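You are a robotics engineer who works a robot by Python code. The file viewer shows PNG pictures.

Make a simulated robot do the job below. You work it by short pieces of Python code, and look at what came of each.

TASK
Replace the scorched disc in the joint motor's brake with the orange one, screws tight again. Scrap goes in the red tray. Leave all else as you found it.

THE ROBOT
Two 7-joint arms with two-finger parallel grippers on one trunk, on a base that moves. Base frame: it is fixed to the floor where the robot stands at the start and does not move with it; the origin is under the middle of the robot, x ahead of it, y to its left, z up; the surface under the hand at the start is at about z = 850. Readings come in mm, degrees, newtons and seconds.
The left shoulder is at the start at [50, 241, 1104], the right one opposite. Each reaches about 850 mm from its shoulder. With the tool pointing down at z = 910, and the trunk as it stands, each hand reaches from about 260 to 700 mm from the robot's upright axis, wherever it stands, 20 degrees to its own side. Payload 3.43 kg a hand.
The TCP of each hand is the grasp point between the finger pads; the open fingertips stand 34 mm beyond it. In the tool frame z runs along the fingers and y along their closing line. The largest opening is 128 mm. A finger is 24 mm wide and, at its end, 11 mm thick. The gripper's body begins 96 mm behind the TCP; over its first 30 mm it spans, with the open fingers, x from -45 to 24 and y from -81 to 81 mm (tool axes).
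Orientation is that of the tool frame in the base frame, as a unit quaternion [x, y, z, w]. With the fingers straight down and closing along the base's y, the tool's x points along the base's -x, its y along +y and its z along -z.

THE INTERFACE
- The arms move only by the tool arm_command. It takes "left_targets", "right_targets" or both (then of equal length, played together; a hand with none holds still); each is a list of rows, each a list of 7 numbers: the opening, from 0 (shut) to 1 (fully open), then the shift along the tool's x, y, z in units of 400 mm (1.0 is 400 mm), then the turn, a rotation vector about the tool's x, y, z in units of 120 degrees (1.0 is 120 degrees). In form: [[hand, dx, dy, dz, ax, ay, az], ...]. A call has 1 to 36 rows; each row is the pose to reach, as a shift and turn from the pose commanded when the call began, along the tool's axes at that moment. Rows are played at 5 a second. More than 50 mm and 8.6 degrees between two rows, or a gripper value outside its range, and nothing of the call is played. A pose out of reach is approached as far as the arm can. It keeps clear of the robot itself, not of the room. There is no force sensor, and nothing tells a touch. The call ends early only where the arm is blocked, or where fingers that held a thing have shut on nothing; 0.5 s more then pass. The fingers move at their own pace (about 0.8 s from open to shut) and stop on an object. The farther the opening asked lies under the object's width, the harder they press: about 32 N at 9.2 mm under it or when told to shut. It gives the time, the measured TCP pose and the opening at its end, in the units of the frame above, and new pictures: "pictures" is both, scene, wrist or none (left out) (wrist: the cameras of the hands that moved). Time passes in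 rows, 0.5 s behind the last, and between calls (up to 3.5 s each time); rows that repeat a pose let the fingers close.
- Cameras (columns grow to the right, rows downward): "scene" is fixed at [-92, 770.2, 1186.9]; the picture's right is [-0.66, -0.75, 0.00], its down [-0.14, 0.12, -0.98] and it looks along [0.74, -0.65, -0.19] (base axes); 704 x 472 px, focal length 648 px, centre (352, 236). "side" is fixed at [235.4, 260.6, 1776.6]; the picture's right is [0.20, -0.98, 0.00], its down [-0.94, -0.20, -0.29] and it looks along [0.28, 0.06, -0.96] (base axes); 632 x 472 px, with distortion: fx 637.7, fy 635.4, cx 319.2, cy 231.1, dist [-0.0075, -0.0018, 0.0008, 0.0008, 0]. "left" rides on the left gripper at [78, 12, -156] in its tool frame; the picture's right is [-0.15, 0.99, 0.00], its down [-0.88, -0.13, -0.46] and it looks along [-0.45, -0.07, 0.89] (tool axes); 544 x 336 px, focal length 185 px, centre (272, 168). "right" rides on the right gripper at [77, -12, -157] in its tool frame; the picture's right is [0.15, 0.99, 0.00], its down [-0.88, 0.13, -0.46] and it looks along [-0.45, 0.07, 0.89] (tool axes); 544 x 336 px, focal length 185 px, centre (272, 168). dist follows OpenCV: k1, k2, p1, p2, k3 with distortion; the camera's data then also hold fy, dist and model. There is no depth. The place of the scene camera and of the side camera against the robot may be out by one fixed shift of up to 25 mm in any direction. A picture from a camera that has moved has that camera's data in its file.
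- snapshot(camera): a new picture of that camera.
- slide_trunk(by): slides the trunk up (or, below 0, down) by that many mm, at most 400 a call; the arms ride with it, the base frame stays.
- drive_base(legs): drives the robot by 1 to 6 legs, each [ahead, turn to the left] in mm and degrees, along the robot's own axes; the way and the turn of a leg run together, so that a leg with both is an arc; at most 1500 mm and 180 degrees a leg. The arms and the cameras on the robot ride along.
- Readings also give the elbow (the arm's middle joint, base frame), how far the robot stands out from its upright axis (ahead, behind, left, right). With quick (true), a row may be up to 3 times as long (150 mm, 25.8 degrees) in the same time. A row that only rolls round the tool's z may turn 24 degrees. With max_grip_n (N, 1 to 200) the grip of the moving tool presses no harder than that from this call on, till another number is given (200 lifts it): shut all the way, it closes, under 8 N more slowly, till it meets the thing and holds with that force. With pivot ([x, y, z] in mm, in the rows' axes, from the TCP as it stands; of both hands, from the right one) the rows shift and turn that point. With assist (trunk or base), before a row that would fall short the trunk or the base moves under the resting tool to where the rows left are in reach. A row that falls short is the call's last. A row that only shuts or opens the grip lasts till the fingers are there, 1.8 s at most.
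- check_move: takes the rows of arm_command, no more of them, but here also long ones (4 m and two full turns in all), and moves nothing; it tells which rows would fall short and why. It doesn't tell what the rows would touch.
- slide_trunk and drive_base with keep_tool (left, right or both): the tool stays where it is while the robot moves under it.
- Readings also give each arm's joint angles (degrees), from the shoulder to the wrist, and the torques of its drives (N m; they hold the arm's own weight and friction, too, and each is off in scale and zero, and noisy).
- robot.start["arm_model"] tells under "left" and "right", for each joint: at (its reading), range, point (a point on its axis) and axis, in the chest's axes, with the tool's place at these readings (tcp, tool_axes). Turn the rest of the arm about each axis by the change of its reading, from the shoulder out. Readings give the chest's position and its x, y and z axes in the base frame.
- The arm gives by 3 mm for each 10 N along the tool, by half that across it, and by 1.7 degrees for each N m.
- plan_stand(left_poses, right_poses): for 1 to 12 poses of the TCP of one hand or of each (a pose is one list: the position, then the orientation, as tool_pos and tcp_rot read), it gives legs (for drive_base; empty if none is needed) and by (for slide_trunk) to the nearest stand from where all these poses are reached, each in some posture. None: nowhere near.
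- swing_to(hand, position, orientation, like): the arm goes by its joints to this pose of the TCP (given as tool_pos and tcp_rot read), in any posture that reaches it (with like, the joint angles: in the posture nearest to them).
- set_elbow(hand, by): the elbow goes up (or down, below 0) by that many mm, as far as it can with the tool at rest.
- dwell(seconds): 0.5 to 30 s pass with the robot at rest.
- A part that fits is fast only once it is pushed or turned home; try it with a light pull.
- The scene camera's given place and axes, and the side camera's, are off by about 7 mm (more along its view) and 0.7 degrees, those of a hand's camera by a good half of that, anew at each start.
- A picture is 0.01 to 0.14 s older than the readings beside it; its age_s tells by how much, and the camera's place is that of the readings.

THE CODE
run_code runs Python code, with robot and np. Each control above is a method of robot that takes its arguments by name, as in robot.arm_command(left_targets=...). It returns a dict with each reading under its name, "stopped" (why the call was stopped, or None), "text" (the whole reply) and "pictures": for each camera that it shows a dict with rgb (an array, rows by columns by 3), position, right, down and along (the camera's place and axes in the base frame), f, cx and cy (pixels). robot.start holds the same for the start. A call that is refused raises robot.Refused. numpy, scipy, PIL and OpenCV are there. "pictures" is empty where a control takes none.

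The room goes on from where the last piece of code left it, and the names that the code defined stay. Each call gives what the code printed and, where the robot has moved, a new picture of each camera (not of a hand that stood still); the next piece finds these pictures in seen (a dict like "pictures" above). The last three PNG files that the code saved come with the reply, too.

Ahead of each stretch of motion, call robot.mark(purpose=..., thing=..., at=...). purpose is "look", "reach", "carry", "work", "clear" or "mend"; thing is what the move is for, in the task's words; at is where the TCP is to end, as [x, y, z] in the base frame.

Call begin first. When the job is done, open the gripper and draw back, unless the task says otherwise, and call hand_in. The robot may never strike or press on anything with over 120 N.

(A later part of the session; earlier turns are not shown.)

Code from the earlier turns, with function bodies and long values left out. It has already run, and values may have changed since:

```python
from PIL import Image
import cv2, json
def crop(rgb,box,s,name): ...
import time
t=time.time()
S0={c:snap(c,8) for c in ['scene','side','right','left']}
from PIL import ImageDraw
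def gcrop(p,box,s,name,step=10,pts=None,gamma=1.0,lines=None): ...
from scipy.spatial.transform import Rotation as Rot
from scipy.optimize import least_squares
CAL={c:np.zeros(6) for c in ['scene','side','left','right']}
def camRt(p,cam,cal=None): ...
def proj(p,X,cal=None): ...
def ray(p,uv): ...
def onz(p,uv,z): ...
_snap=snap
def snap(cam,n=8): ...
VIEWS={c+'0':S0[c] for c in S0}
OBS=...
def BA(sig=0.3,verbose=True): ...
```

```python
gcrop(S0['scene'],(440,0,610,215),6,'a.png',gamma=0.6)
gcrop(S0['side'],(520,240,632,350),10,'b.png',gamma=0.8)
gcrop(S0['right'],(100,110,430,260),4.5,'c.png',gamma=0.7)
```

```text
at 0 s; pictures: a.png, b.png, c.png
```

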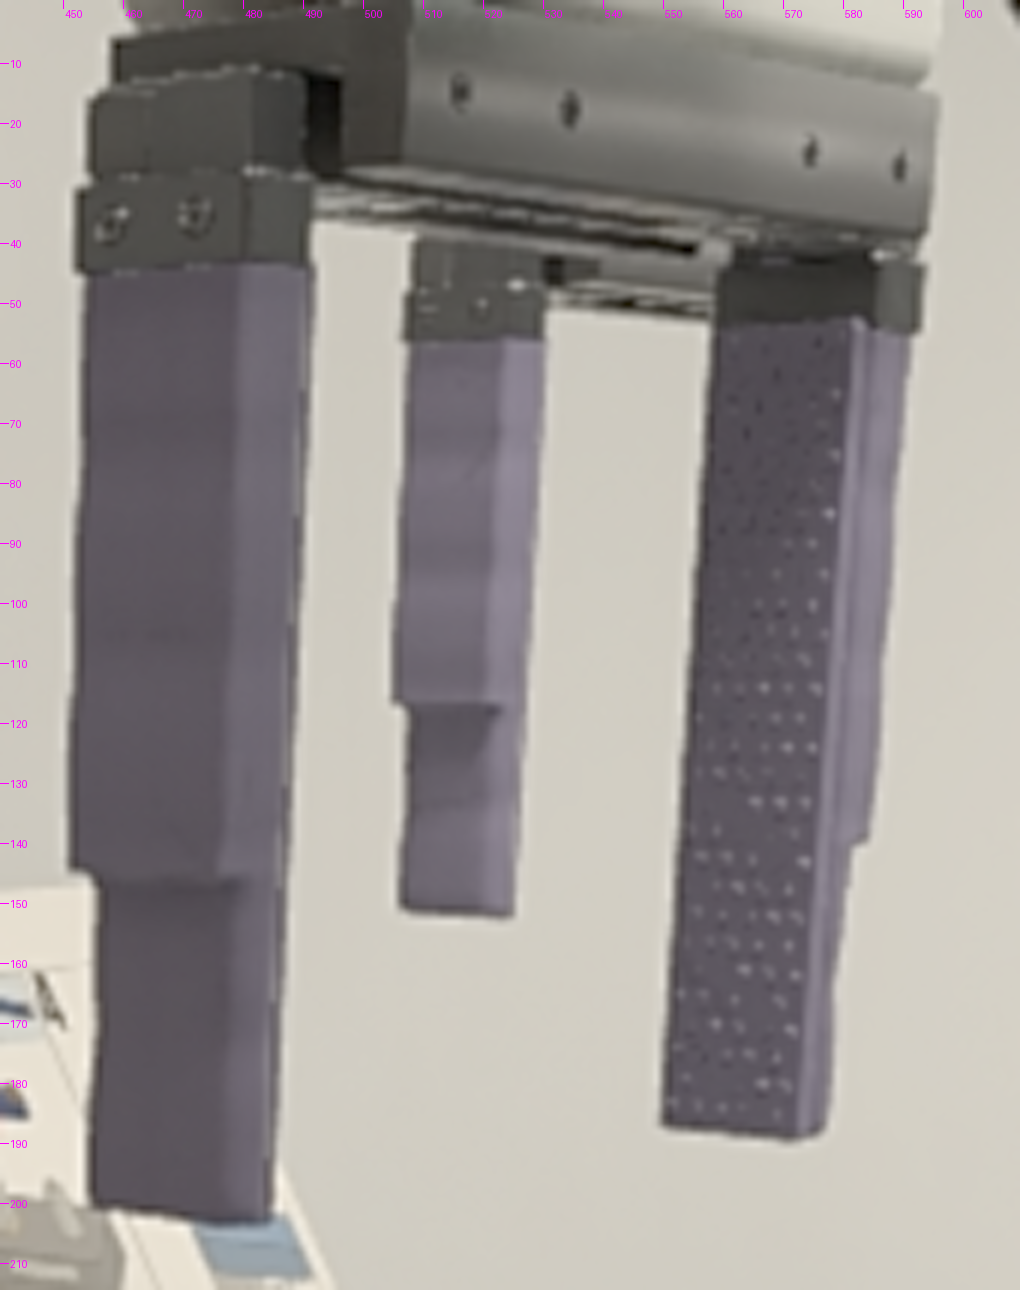

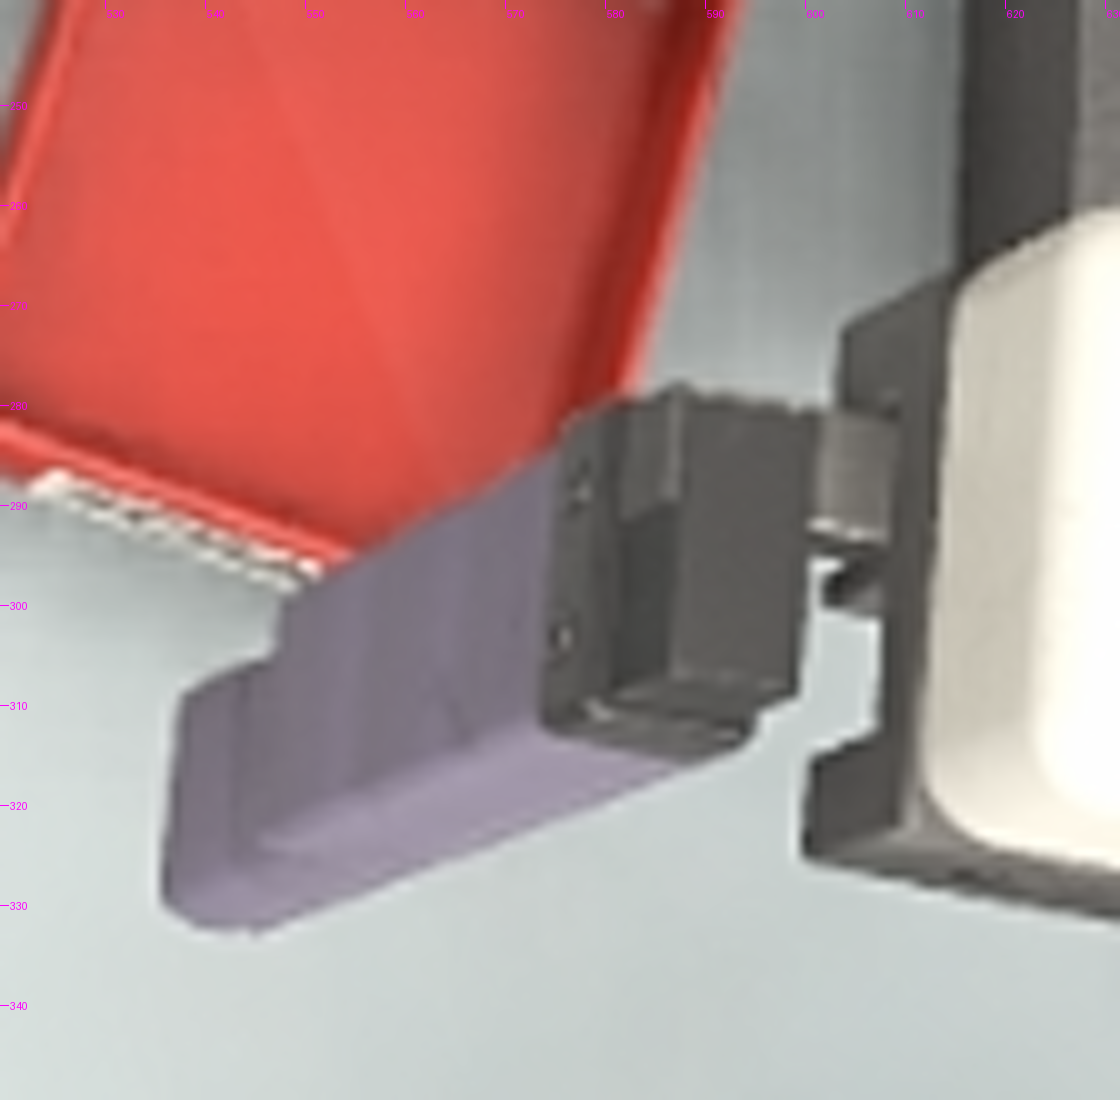

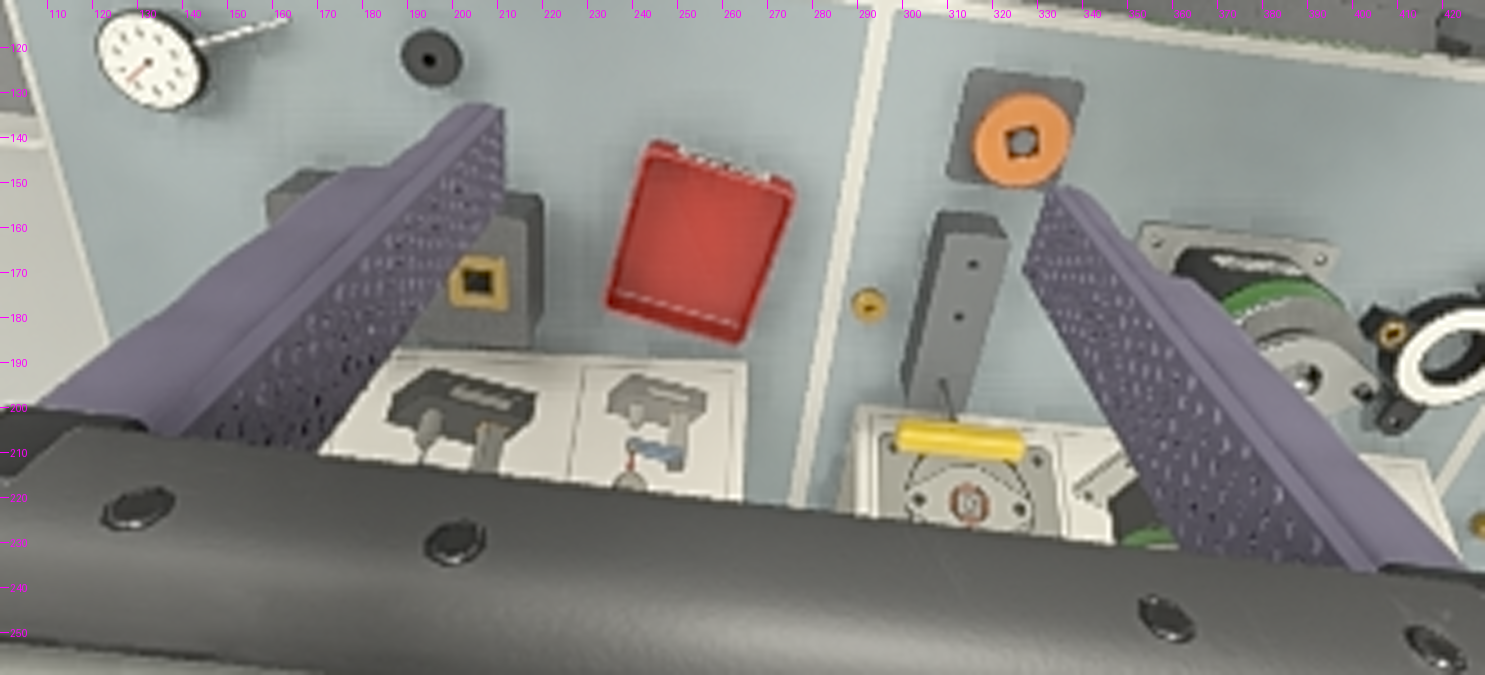

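```python
ST={k:v for k,v in robot.start.items() if k!='pictures'}
def pose(h,r=None):
    r=ST if r is None else r
    return np.array(r[h+'_tool_pos'],float),Rot.from_quat(r[h+'_tcp_rot'])
def fingerlines(p,h,r=None):
    r=ST if r is None else r
    t,R=pose(h,r); o=r[h+'_opening']/2; L=[]
    for s in(-1,1):
        L.append([[12,s*o,-80],[12,s*o,34],[-12,s*o,34],[-12,s*o,-80]])
        L.append([[12,s*o,34],[12,s*(o+11),34],[-12,s*(o+11),34],[-12,s*o,34]])
    return [proj(p,t+R.apply(l)) for l in L]
gcrop(S0['scene'],(440,100,610,215),8,'a.png',gamma=0.6,lines=fingerlines(S0['scene'],'left')+fingerlines(S0['scene'],'right'))
gcrop(S0['side'],(520,270,632,350),10,'b.png',gamma=0.8,lines=fingerlines(S0['side'],'right'))
gcrop(S0['right'],(170,115,370,190),7,'c1.png',gamma=0.7,lines=fingerlines(S0['right'],'right'))
gcrop(S0['left'],(170,115,370,190),7,'c2.png',gamma=0.7,lines=fingerlines(S0['left'],'left'))
import os
def stack(names,out,horiz=False):
    ims=[Image.open(n).convert('RGB') for n in names]
    if horiz: W=sum(i.width for i in ims);H=max(i.height for i in ims)
    else: W=max(i.width for i in ims);H=sum(i.height for i in ims)
    o=Image.new('RGB',(W,H)); k=0
    for i in ims:
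        o.paste(i,(k,0) if horiz else (0,k)); k+=i.width if horiz else i.height
    for n in names: os.remove(n)
    o.save(out)
stack(['c1.png','c2.png'],'c.png')
```

```text
at 0 s; pictures: a.png, b.png, c.png
```

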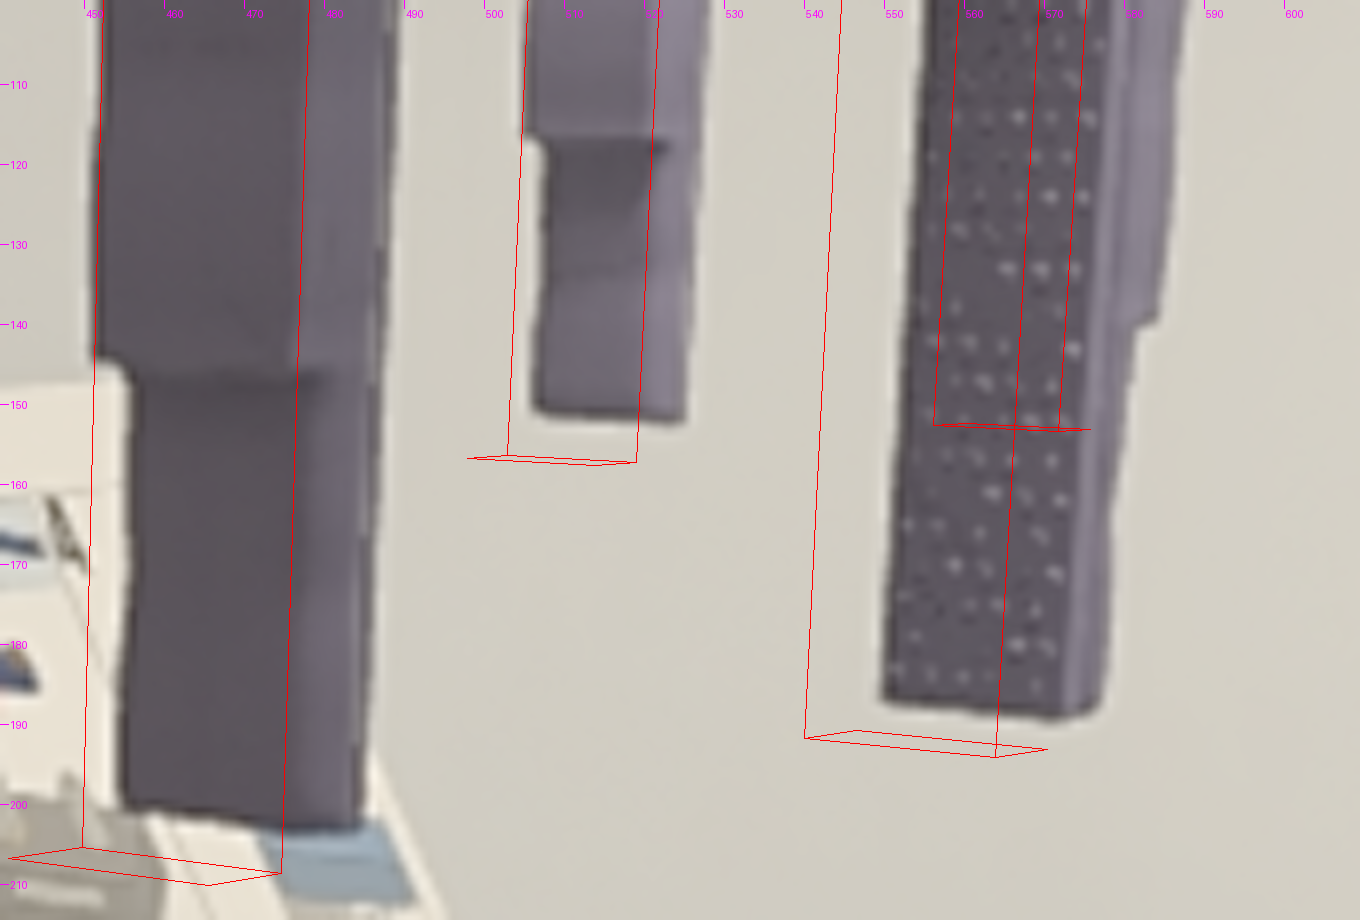

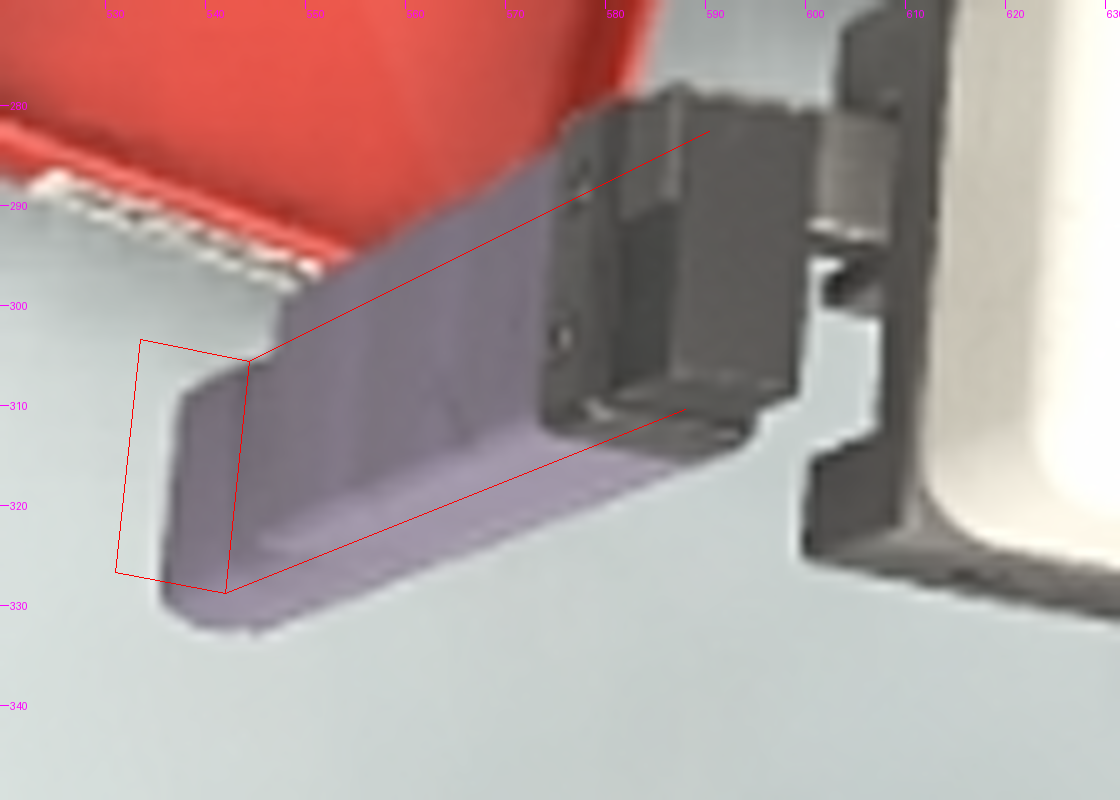

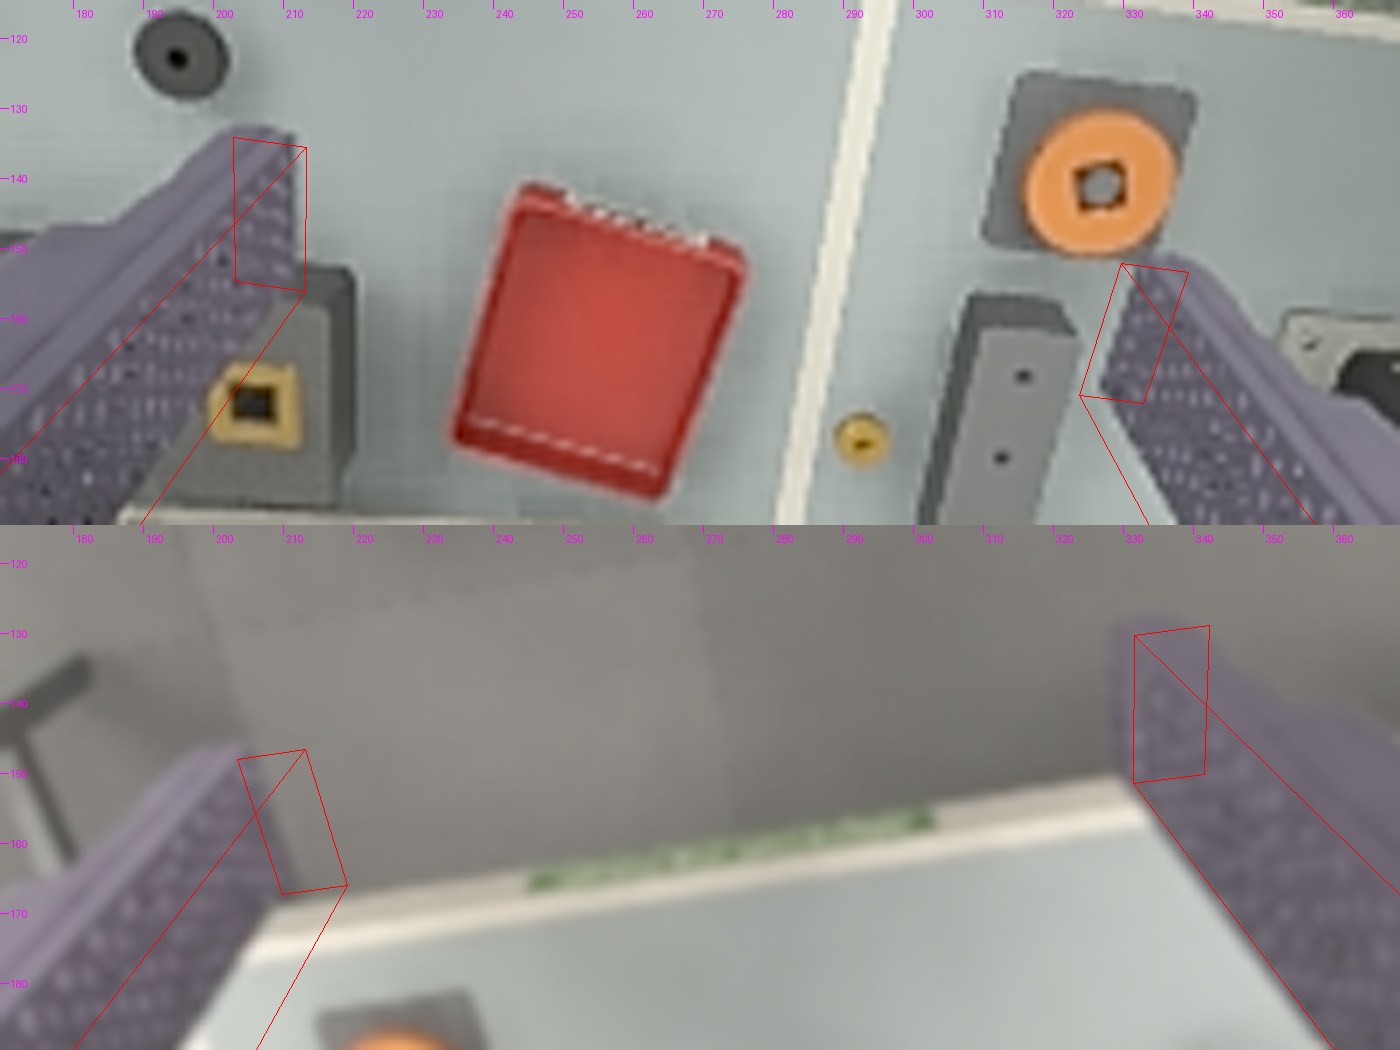

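```python
def tipw(h,sx,sy,r=None):
    r=ST if r is None else r
    t,R=pose(h,r); return t+R.apply([12*sx,sy*r[h+'_opening']/2,34])
# known points: (view, world point, uv, sigma px)
KN=[('scene0',tipw('left',-1,-1),(549.5,187.2),1.2),('scene0',tipw('left',1,-1),(572.8,189.5),1.2),('scene0',tipw('left',1,1),(484.8,203),1.2),('scene0',tipw('right',1,1),(525,152.3),1),
('side0',tipw('right',1,1),(545.5,332.7),1.2),
('right0',tipw('right',1,-1),(211.5,133.5),1),('right0',tipw('right',-1,-1),(211.5,154.4),1),('right0',tipw('right',1,1),(332.1,150.9),1),('right0',tipw('right',-1,1),(326.5,169.9),1),
('left0',tipw('left',1,-1),(205.2,145.9),1),('left0',tipw('left',-1,-1),(212.4,166.6),1),('left0',tipw('left',1,1),(328.1,128.4),1),('left0',tipw('left',-1,1),(328.5,150.2),1)]
def BA(sig=0.25,verbose=True):
    from collections import Counter
    cnt=Counter(n for v in OBS for n in OBS[v]); names=[n for n in cnt if cnt[n]>1]
    X0=[]
    for n in names:
        A=np.zeros((3,3));b=np.zeros(3)
        for v in OBS:
            if n in OBS[v]:
                t,d=ray(VIEWS[v],OBS[v][n]); M=np.eye(3)-np.outer(d,d); A+=M;b+=M@t
        X0.append(np.linalg.solve(A,b))
    cams=list(CAL)
    pri={'scene':[12]*3+[.6]*3,'side':[12]*3+[.6]*3,'left':[3,3,6]+[.35]*3,'right':[3,3,6]+[.35]*3}
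    def un(x): return {c:x[6*i:6*i+6] for i,c in enumerate(cams)},dict(zip(names,x[24:].reshape(-1,3)))
    def f(x):
        cal,X=un(x); r=[cal[c]/pri[c] for c in cams]
        for v in OBS:
            ns=[n for n in OBS[v] if n in X]
            r.append(((proj(VIEWS[v],np.array([X[n] for n in ns]),cal)-np.array([OBS[v][n] for n in ns]))/sig).ravel())
        for v,W,uv,sg in KN: r.append((proj(VIEWS[v],W,cal)-uv)/sg)
        return np.concatenate(r)
    s=least_squares(f,np.concatenate([CAL[c] for c in cams]+X0))
    cal,X=un(s.x); sd=np.sqrt(np.diag(np.linalg.inv(s.jac.T@s.jac))); scal,sX=un(sd)
    CAL.update(cal)
    if verbose:
        for c in cams: print(c,cal[c],scal[c])
        for n in names: print(n,X[n],sX[n])
        for v in OBS:
            e={n:proj(VIEWS[v],X[n])-OBS[v][n] for n in OBS[v] if n in X}
            w=max(e,key=lambda n:np.linalg.norm(e[n])); print(v,'rms %.2f'%np.sqrt(np.mean(np.square(list(e.values())))),'worst',w,e[w])
        print('KN',[ (v,(proj(VIEWS[v],W)-uv).round(1).tolist()) for v,W,uv,sg in KN])
    return X
X=BA()
print('board bottom',onz(S0['side'],(218,136),855),onz(S0['side'],(478,177),855))
print('tray',onz(S0['side'],(553,256),870))
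# commanded pose bookkeeping
CMD={h:list(pose(h)) for h in('left','right')}
GRIP={'left':128.,'right':128.}
DOWN=Rot.from_quat([0,1,0,0])
def Ryaw(a): return Rot.from_euler('z',a,degrees=True)*DOWN
def row(h,p,R,g):
    t0,R0=CMD[h]
    return [float(g/128)]+(R0.inv().apply(np.asarray(p,float)-t0)/400).tolist()+(np.degrees((R0.inv()*R).as_rotvec())/120).tolist()
for p in [(582,142,975),(582,142,1090),(513,346,1090),(513,274,1090),(490,-20,920),(424,152,900)]:
    print(p,robot.check_move(left_targets=[row('left',p,DOWN,100)])['text'])
```

```text
scene [ -0.19  -8.65 -14.52  -0.24   0.74   0.13] [2.07 2.07 3.96 0.19 0.16 0.22]
side [-7.26 -2.19 -6.6  -0.06 -0.14  0.42] [3.67 3.52 3.01 0.26 0.25 0.18]
left [ 6.27  2.18  9.16 -0.31 -0.   -0.21] [1.08 0.99 1.37 0.21 0.23 0.21]
right [-1.15 -1.37  5.83  0.06  0.24  0.11] [1.   1.02 1.36 0.23 0.21 0.17]
sL [518.96 351.09 958.52] [1.5  1.57 1.73]
sR [520.75 278.38 958.47] [1.43 1.34 1.66]
pc [520.1  314.74 953.04] [1.47 1.46 1.71]
bFL [481.97 367.57 862.86] [1.59 1.67 2.09]
bFR [485.3  261.11 862.59] [1.49 1.37 2.  ]
bBL [554.92 369.26 863.28] [1.88 1.78 2.29]
kh [590.16 144.31 889.95] [1.86 1.24 2.17]
hA [540.7  142.76 889.55] [1.62 1.16 2.02]
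hB [504.5  142.19 889.61] [1.47 1.12 1.91]
dc [430.34 154.94 875.19] [1.25 1.1  1.78]
knob [554.81  91.89 867.79] [1.89 1.23 2.91]
hc [590.33 143.95 946.27] [1.72 1.13 1.92]
side0 rms 0.07 worst bBL [0.11 0.14]
scene0 rms 0.09 worst dc [0.21 0.08]
right0 rms 0.11 worst sL [0.2  0.16]
left0 rms 0.17 worst dc [0.08 0.33]
KN [('scene0', [-1.1, -0.5]), ('scene0', [-0.3, -0.4]), ('scene0', [0.4, 0.3]), ('scene0', [-0.0, 0.1]), ('side0', [0.3, 0.7]), ('right0', [0.1, 0.1]), ('right0', [0.1, 0.4]), ('right0', [-0.1, -0.5]), ('right0', [-0.7, -0.0]), ('left0', [0.6, -0.1]), ('left0', [-0.0, -0.7]), ('left0', [0.4, 0.2]), ('left0', [0.1, 0.3])]
board bottom [629.11 515.28 855.  ] [640.21 100.69 855.  ]
tray [530.76 -20.95 870.  ]
(582, 142, 975) left hand would fall short: row 1 (row 1: joint 1, 2 at its end (1 is at the shoulder); short by 95.0 mm and 0.0 degrees; another posture of the arm reaches the last pose; with assist the robot looks for a place from which the rows are in reach)
(582, 142, 1090) left hand would fall short: row 1 (row 1: joint 2 at its end (1 is at the shoulder); short by 118.0 mm and 0.0 degrees; another posture of the arm reaches the last pose; with assist the robot looks for a place from which the rows are in reach)
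(513, 346, 1090) every row is in reach
(513, 274, 1090) every row is in reach
(490, -20, 920) left hand would fall short: row 1 (row 1: the arm would meet the other arm; short by 211.0 mm and 0.0 degrees; another posture of the arm reaches the last pose; with assist the robot looks for a place from which the rows are in reach)
(424, 152, 900) every row is in reach
at 0 s; pictures: scene, side
```

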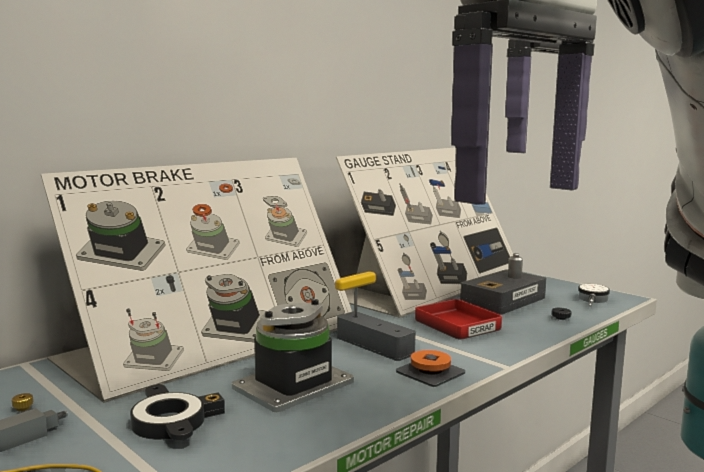

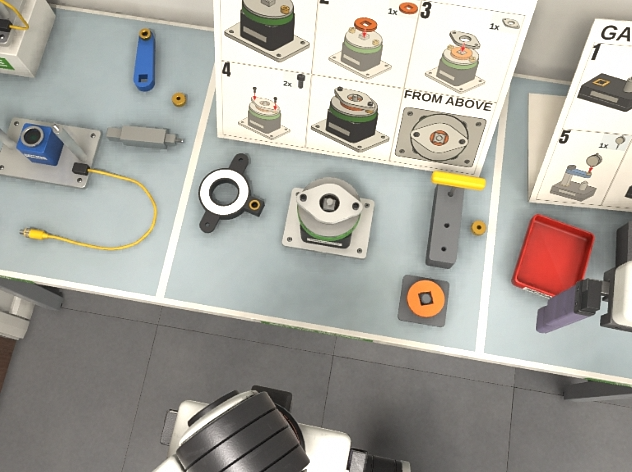

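```python
AM=robot.start['arm_model']
def FK(h,q,chest=(0,0,1104.),full=False):
    m=AM[h]; R=Rot.identity(); t=np.zeros(3); pts=[]; axs=[]
    for i in range(7):
        a=np.array(m['axis'][i]);a=a/np.linalg.norm(a); p=np.array(m['point'][i])
        pts.append(R.apply(p)+t+chest); axs.append(R.apply(a))
        Ri=Rot.from_rotvec(a*np.radians(q[i]-m['at'][i]))
        t=t+R.apply(p-Ri.apply(p)); R=R*Ri
    P=R.apply(m['tcp'])+t+chest; Rt=R*Rot.from_matrix(np.array(m['tool_axes']).T)
    return (P,Rt,np.array(pts),np.array(axs)) if full else (P,Rt)
def IK(h,p,R,q0,chest=(0,0,1104.),w=0.02,elz=None):
    rg=np.array(AM[h]['range'])
    def f(q):
        P,Rt,pts,_=FK(h,q,chest,True); r=[P-p,3*np.degrees((Rt*R.inv()).as_rotvec()),w*(q-q0)]
        if elz is not None: r.append([0.2*(pts[3][2]-elz)])
        return np.concatenate(r)
    s=least_squares(f,np.clip(q0,rg[:,0]+1,rg[:,1]-1),bounds=(rg[:,0],rg[:,1]))
    return s.x,np.linalg.norm(s.fun[:6])
qr=np.array(ST['right_joint angles'])
P_,R_,pts,_=FK('left',qr,full=True); print(P_,R_.as_quat(),pts[3])
for p in [(590,144,965),(590,144,1090),(519,351,1050),(521,278,1050),(520,315,965),(530,-20,920),(430,155,895),(430,320,890)]:
    q,e=IK('left',np.array(p,float),DOWN,qr); print(p,q,round(e,2),FK('left',q,full=True)[2][3])
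print(robot.plan_stand(left_poses=[list(p)+[0,1,0,0] for p in [(590,144,965),(590,144,1090),(519,351,1050),(521,278,1050),(520,315,965),(530,-20,920),(430,155,895)]])['text'])
```

```text
[ 372.52   -0.47 1178.01] [ 0.  1. -0.  0.] [ 286.45  266.24 1303.82]
(590, 144, 965) [ 105.55   17.   -101.5    56.08  -73.89   92.7  -142.03] 0.01 [ 342.13  313.06 1181.21]
(590, 144, 1090) [ 115.13    8.27  -99.     36.47  -70.76  106.83 -150.9 ] 0.03 [ 331.55  266.21 1232.72]
(519, 351, 1050) [ 116.81   47.71  -99.43   72.73  -75.86  105.35 -154.56] 0.01 [ 250.6   457.2  1201.81]
(521, 278, 1050) [ 115.81   41.08  -97.78   75.68  -73.36  103.75 -144.71] 0.01 [ 273.2   429.91 1209.05]
(520, 315, 965) [ 109.64   48.57 -102.25   82.33  -77.59   94.34 -147.15] 0.01 [ 258.36  460.64 1173.95]
(530, -20, 920) [ 102.82    0.23 -102.01   59.72  -72.89   86.41 -122.4 ] 0.01 [ 353.19  222.87 1168.84]
(430, 155, 895) [ 104.97   39.13 -103.41  108.09  -80.12   82.85 -113.01] 0.01 [ 295.33  421.67 1164.89]
(430, 320, 890) [ 106.7    63.94 -106.5   108.55  -83.56   86.36 -136.64] 0.02 [ 198.57  511.18 1142.74]
legs: [[75.0, 0.0]]
by: 100.0
at 0 s; pictures: scene, side
```

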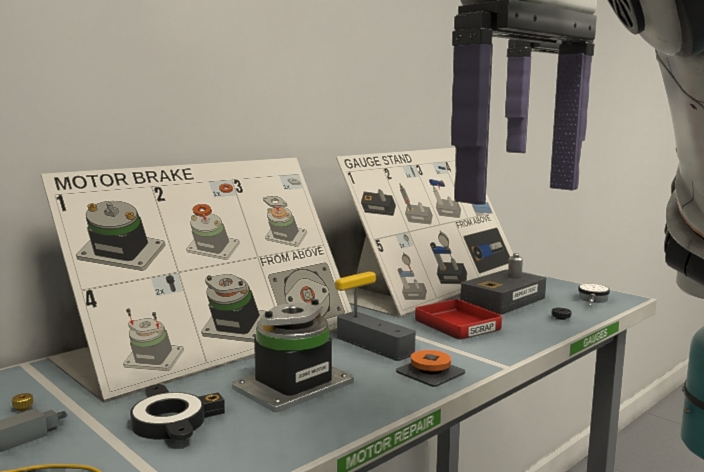

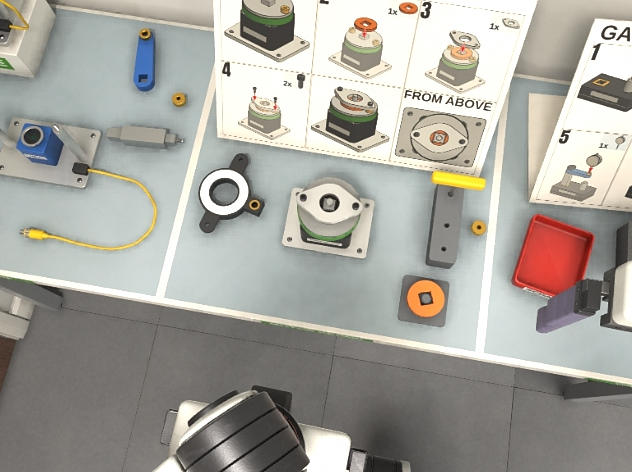

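```python
LOG=[]
def upd(r):
    ST.update({k:v for k,v in r.items() if k!='pictures'}); LOG.append(dict(ST))
    return r
def show(h='left'):
    t,R=pose(h); print('t',ST['clock'],'stopped',ST['stopped'],'| pos',t,'rot',np.degrees((R*DOWN.inv()).as_rotvec()),'open',ST[h+'_opening'],'\n  q',ST[h+'_joint angles'],'tq',ST[h+'_joint torques'],'chest',ST['chest position'])
tgt=np.array([440.,240,1100])
q,e=IK('left',tgt,DOWN,np.array([115,35,-98,85,-72,105,-130.])); print(q,e)
robot.mark(purpose='reach',thing='T-handle hex key',at=[590,144,968])
r=upd(robot.swing_to(hand='left',position=tgt.tolist(),orientation=[0,1,0,0],like=q.tolist())); print(r['text'])
CMD['left']=[tgt.copy(),DOWN]
```

```text
[ 122.46   44.75  -92.44   91.65  -65.54  109.28 -129.38] 0.0020638436357889476
clock: 6.4
left_tool_pos: [440.2, 239.7, 1100.2]
left_tcp_rot: [-0.001, 1.0, 0.0, 0.0]
left_opening: 128.0
left_joint angles: [126.4, 44.5, -98.0, 91.8, -63.4, 106.6, -130.5]
left_joint torques: [7.97, -3.17, 4.66, -3.52, -0.04, -0.01, 0.03]
left_elbow: [239.1, 444.6, 1243.3]
right_tool_pos: [372.4, 0.9, 1177.8]
right_tcp_rot: [0.0, 1.0, 0.002, 0.001]
right_opening: 128.2
right_joint angles: [129.6, 8.3, -83.8, 75.1, -53.3, 109.2, -104.5]
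right_joint torques: [11.59, 0.89, 6.0, -3.82, -0.02, -0.05, -0.06]
right_elbow: [287.8, -267.5, 1303.5]
trunk travel left (down, up): [-276.0, 125.0]
robot x, y, heading: [2.4, 1.9, -0.2]
stands out: [488.0, 280.0, 511.0, 328.0]
chest position: [0.9, 0.2, 1104.5]
chest axes: [[1.0, 0.0, 0.0], [0.0, 1.0, -0.0001], [0.0, 0.0001, 1.0]]
at 6 s; pictures: scene, left, side
```

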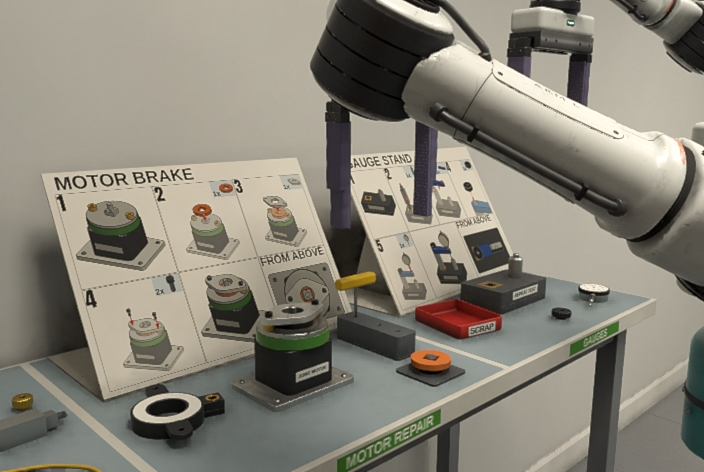

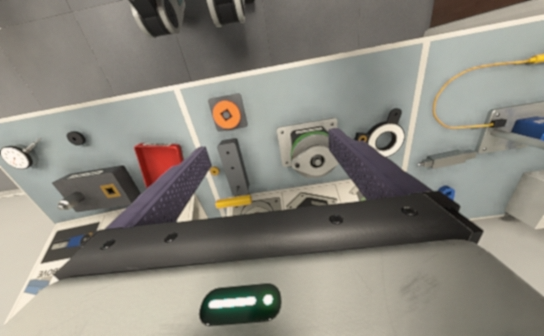

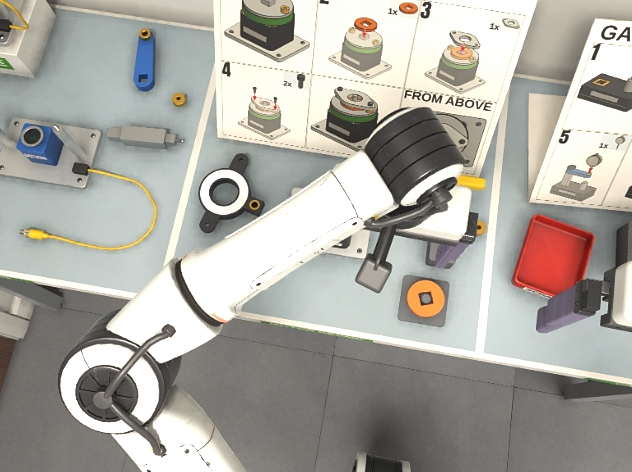

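```python
def look(tag,cams=('left','scene','side'),n=8):
    out=[]
    for c in cams:
        p=snap(c,n); p['st']=dict(ST); p['cmd']=(CMD['left'][0].copy(),CMD['left'][1]); VIEWS[c+tag]=p; out.append(p)
    return out
l,sc,sd=look('1')
print(l['position'],l['right'].tolist(),l['down'].tolist(),l['along'].tolist())
gcrop(l,(195,85,345,215),9,'a.png',gamma=0.8,pts=[proj(l,X[n]) for n in X])
gcrop(sc,(310,160,450,240),9,'b.png',gamma=0.6,lines=fingerlines(sc,'left'))
gcrop(sd,(400,220,500,290),10,'c.png',gamma=0.8,lines=fingerlines(sd,'left'))
print({n:proj(l,X[n]).round(1).tolist() for n in X})
```

```text
[ 361.2  250.9 1257.5] [0.1443, 0.9895, 0.0015] [0.8795, -0.129, 0.4582] [0.4535, -0.0648, -0.8889]
{'sL': [337.9, 159.1], 'sR': [296.2, 165.2], 'pc': [316.2, 161.0], 'bFL': [331.8, 122.9], 'bFR': [281.5, 131.4], 'bBL': [332.4, 154.5], 'kh': [237.2, 185.7], 'hA': [231.4, 166.8], 'hB': [227.0, 151.8], 'dc': [225.4, 113.8], 'knob': [213.5, 170.6], 'hc': [232.5, 200.9]}
at 6 s; pictures: a.png, b.png, c.png
```

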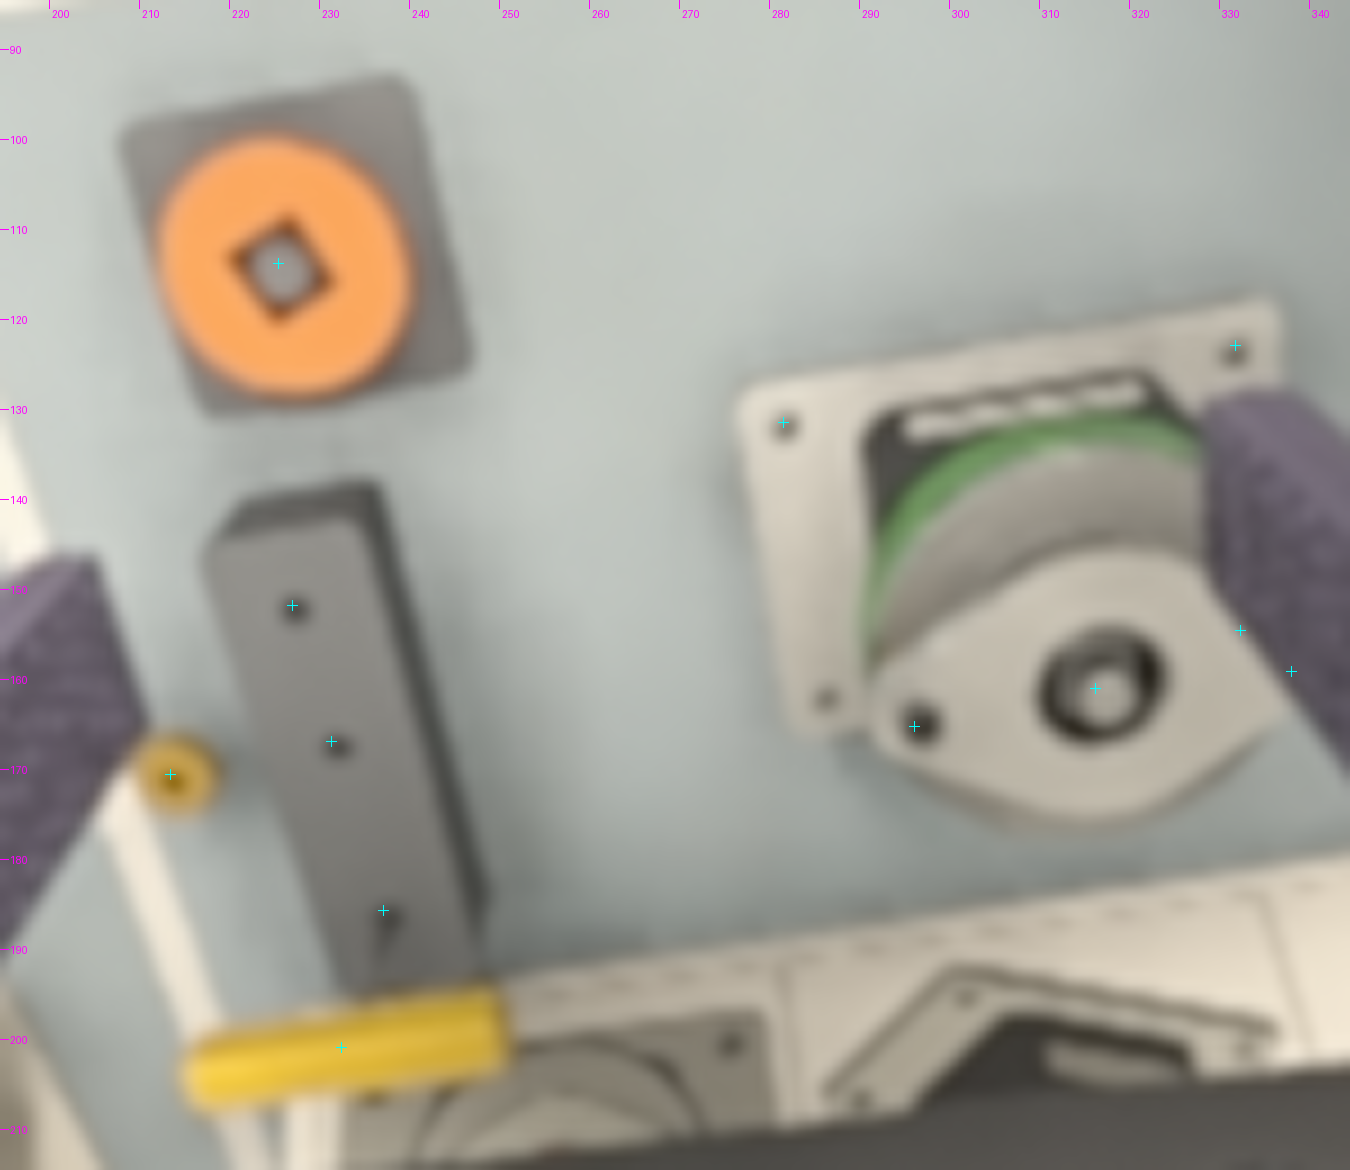

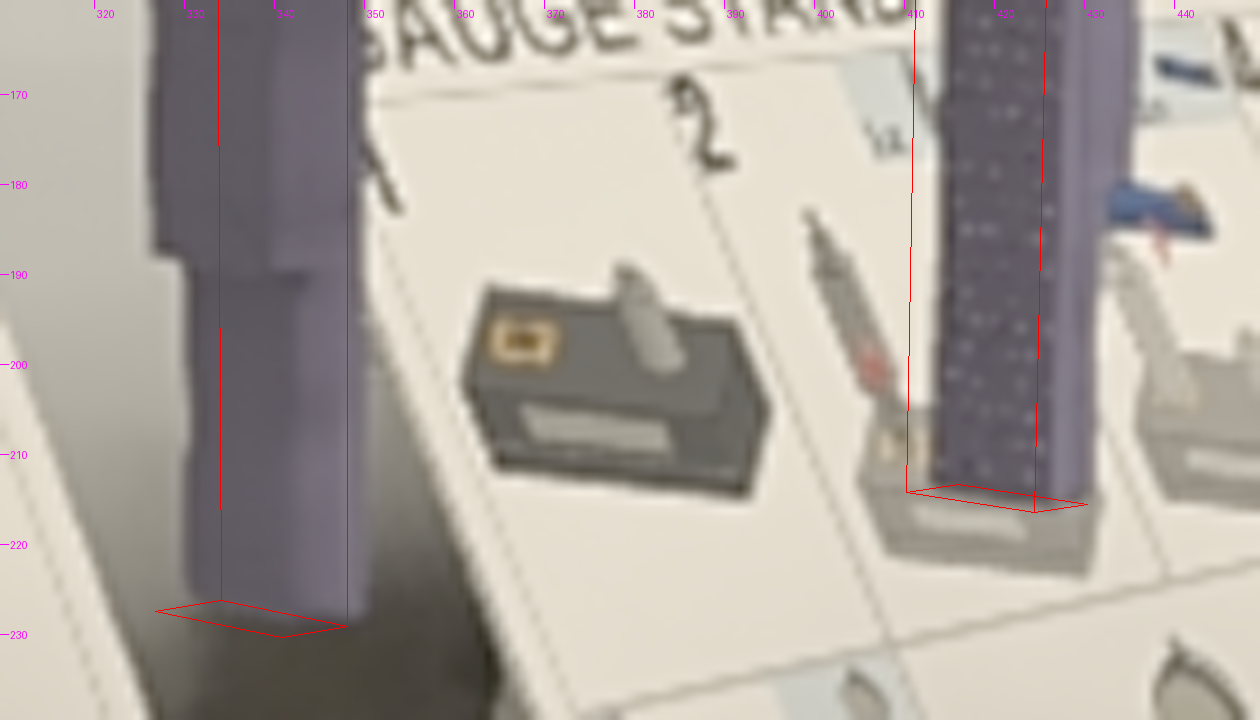

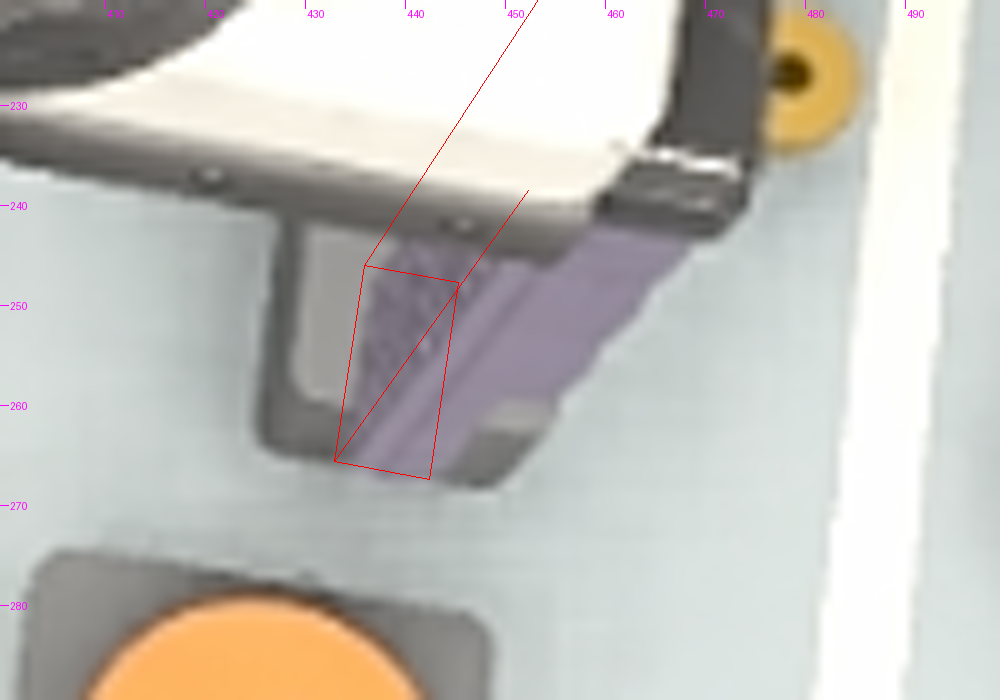

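```python
OBS['left1']=dict(dc=(225.9,114.5),hB=(227.3,152.4),hA=(232.05,167.5),kh=(237.6,186.4),knob=(213.8,171.3),hc=(232.9,200.9),bFR=(281.7,131.9),bFL=(331.7,123.7),bBR=(286.3,162.2),sR=(297.05,165.4),pc=(316.8,160.6))
KN+=[('scene1',tipw('left',1,1),(350.05,228.05),.8),('scene1',tipw('left',-1,-1),(412.9,213.3),.8),('scene1',tipw('left',1,-1),(426.4,215.1),.8),('side1',tipw('left',1,-1),(434.1,266),.8)]
X=BA()
a,b=onz(S0['side'],(430.8,176.2),X['hc'][2]),onz(S0['side'],(485.3,183.9),X['hc'][2]); print(a,b,np.linalg.norm(a-b),np.degrees(np.arctan2(-(a-b)[0],(a-b)[1])))
from scipy.spatial.transform import Slerp
from scipy.ndimage import uniform_filter1d
def path(h,wps,v=200.,w=38.,blend=25.,nmin=2):
    """wps: list of (pos,R,grip). returns list of (pos,R,grip) rows, corners rounded, eased at both ends"""
    ps=[CMD[h][0]]+[np.asarray(x[0],float) for x in wps]; Rs=[CMD[h][1]]+[x[1] for x in wps]; gs=[GRIP[h]]+[x[2] for x in wps]
    d=[max(np.linalg.norm(ps[i+1]-ps[i])/v,np.degrees((Rs[i].inv()*Rs[i+1]).magnitude())/w,1e-3) for i in range(len(wps))]
    s=np.concatenate([[0],np.cumsum(d)]); T=s[-1]; ps=np.array(ps); sl=Slerp(s,Rot.concatenate(Rs))
    lin=lambda u:np.array([np.interp(u,s,ps[:,k]) for k in range(3)])
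    def P(u):
        for i in range(1,len(wps)):
            b0=min(blend/max(np.linalg.norm(ps[i]-ps[i-1]),1e-6),.5)*d[i-1]; b1=min(blend/max(np.linalg.norm(ps[i+1]-ps[i]),1e-6),.5)*d[i]
            if s[i]-b0<u<s[i]+b1:
                k=(u-s[i]+b0)/(b0+b1); return (1-k)**2*lin(s[i]-b0)+2*k*(1-k)*ps[i]+k*k*lin(s[i]+b1)
        return lin(u)
    ta=min(0.5,max(T,0.2)); n=max(nmin,int(np.ceil((T+ta)/0.2))); TT=n*0.2; ta=min(ta,TT/2); vm=T/(TT-ta); out=[]
    for i in range(1,n+1):
        t=i*0.2; u=vm*t*t/2/ta if t<ta else (T-vm*(TT-t)**2/2/ta if t>TT-ta else vm*(t-ta/2)); u=min(max(u,0),T)
        out.append((P(u),sl(u),float(np.interp(u,s,gs))))
    return out
def play(L=None,Rr=None,check=True,**kw):
    rows={}; d={h:list(x) for h,x in(('left',L),('right',Rr)) if x}
    n=max(len(x) for x in d.values())
    for h,x in d.items():
        x+= [x[-1]]*(n-len(x)); rows[h+'_targets']=[row(h,*e) for e in x]
    if check:
        c=robot.check_move(**rows)['text']
        if 'every row is in reach' not in c: raise Exception(c)
    r=upd(robot.arm_command(**rows,**kw))
    for h,x in d.items(): CMD[h]=[np.array(x[-1][0],float),x[-1][1]]; GRIP[h]=x[-1][2]
    if r['stopped']: print('STOPPED',r['stopped']); print(r['text'][:600])
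    return r
YAW=1.6
robot.mark(purpose='reach',thing='T-handle hex key',at=[float(X['hc'][0]),float(X['hc'][1]),966])
r=play(path('left',[((X['hc'][0]-8,X['hc'][1]+5,1045),Ryaw(YAW),100),((X['hc'][0],X['hc'][1],1005),Ryaw(YAW),96)]),path('right',[((350,-220,1150),DOWN,128)]))
show()
l,sc,sd=look('2')
gcrop(l,(200,50,340,190),9,'a.png',gamma=0.8,pts=[proj(l,X[n]) for n in X],lines=fingerlines(l,'left'))
gcrop(sc,(310,220,420,330),9,'b.png',gamma=0.6,lines=fingerlines(sc,'left'))
gcrop(l,(350,0,500,130),9,'c.png',gamma=0.8,pts=[proj(l,X[n]) for n in X])
```

```text
scene [  0.    -9.29 -20.66  -0.4    0.55   0.02] [1.68 1.87 2.21 0.14 0.11 0.17]
side [-10.92  -0.35 -10.58   0.11  -0.04   0.24] [2.88 2.86 1.94 0.2  0.2  0.13]
left [ 5.31  3.23  8.31 -0.08  0.28 -0.2 ] [0.85 0.75 0.92 0.14 0.16 0.14]
right [-0.99 -1.68  5.24 -0.05  0.16  0.01] [0.92 0.91 1.28 0.16 0.16 0.14]
sL [520.38 353.74 956.08] [0.73 0.73 0.98]
sR [522.26 280.67 956.15] [0.64 0.61 0.91]
pc [521.26 317.29 950.64] [0.67 0.66 0.95]
bFL [483.46 369.96 859.49] [0.79 0.9  1.14]
bFR [486.88 262.74 859.26] [0.74 0.79 1.04]
bBR [560.   264.75 861.01] [2.57 0.82 6.08]
bBL [556.87 372.02 859.78] [0.96 0.92 1.3 ]
kh [593.28 145.25 886.53] [0.87 0.75 1.18]
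hA [543.21 143.69 886.28] [0.77 0.72 1.08]
hB [506.6  142.91 886.48] [0.71 0.71 1.02]
dc [431.65 155.68 872.16] [0.69 0.74 0.92]
knob [557.47  92.34 864.84] [1.05 0.85 1.89]
hc [593.03 145.01 943.34] [0.78 0.64 1.05]
side0 rms 0.09 worst sL [ 0.11 -0.17]
scene0 rms 0.11 worst sL [0.16 0.2 ]
right0 rms 0.13 worst sL [0.33 0.14]
left0 rms 0.20 worst dc [0.06 0.43]
left1 rms 0.15 worst hc [0.2  0.32]
KN [('scene0', [-1.0, -0.7]), ('scene0', [-0.4, -0.6]), ('scene0', [0.7, -0.0]), ('scene0', [1.0, -0.3]), ('side0', [1.0, 0.8]), ('right0', [0.5, 0.0]), ('right0', [0.4, 0.3]), ('right0', [-0.1, -0.5]), ('right0', [-0.7, -0.0]), ('left0', [0.8, -0.3]), ('left0', [0.0, -0.9]), ('left0', [0.0, 0.2]), ('left0', [-0.3, 0.2]), ('scene1', [0.1, -0.1]), ('scene1', [-1.1, -0.1]), ('scene1', [-0.5, 0.4]), ('side1', [0.1, 0.0])]
[591.19 183.66 943.34] [594.97 106.48 943.34] 77.27568352390884 2.797843147462914
t 8.7 stopped None | pos [ 592.4  144.6 1003.9] rot [-0.11  0.11  1.38] open 95.6 
  q [109.4, 14.8, -102.3, 51.2, -70.8, 96.2, -143.1] tq [12.03, 0.65, 3.68, -2.19, -0.07, -0.03, 0.08] chest [0.9, 0.1, 1104.2]
at 9 s; pictures: scene, right, left, side, a.png, b.png, c.png
```

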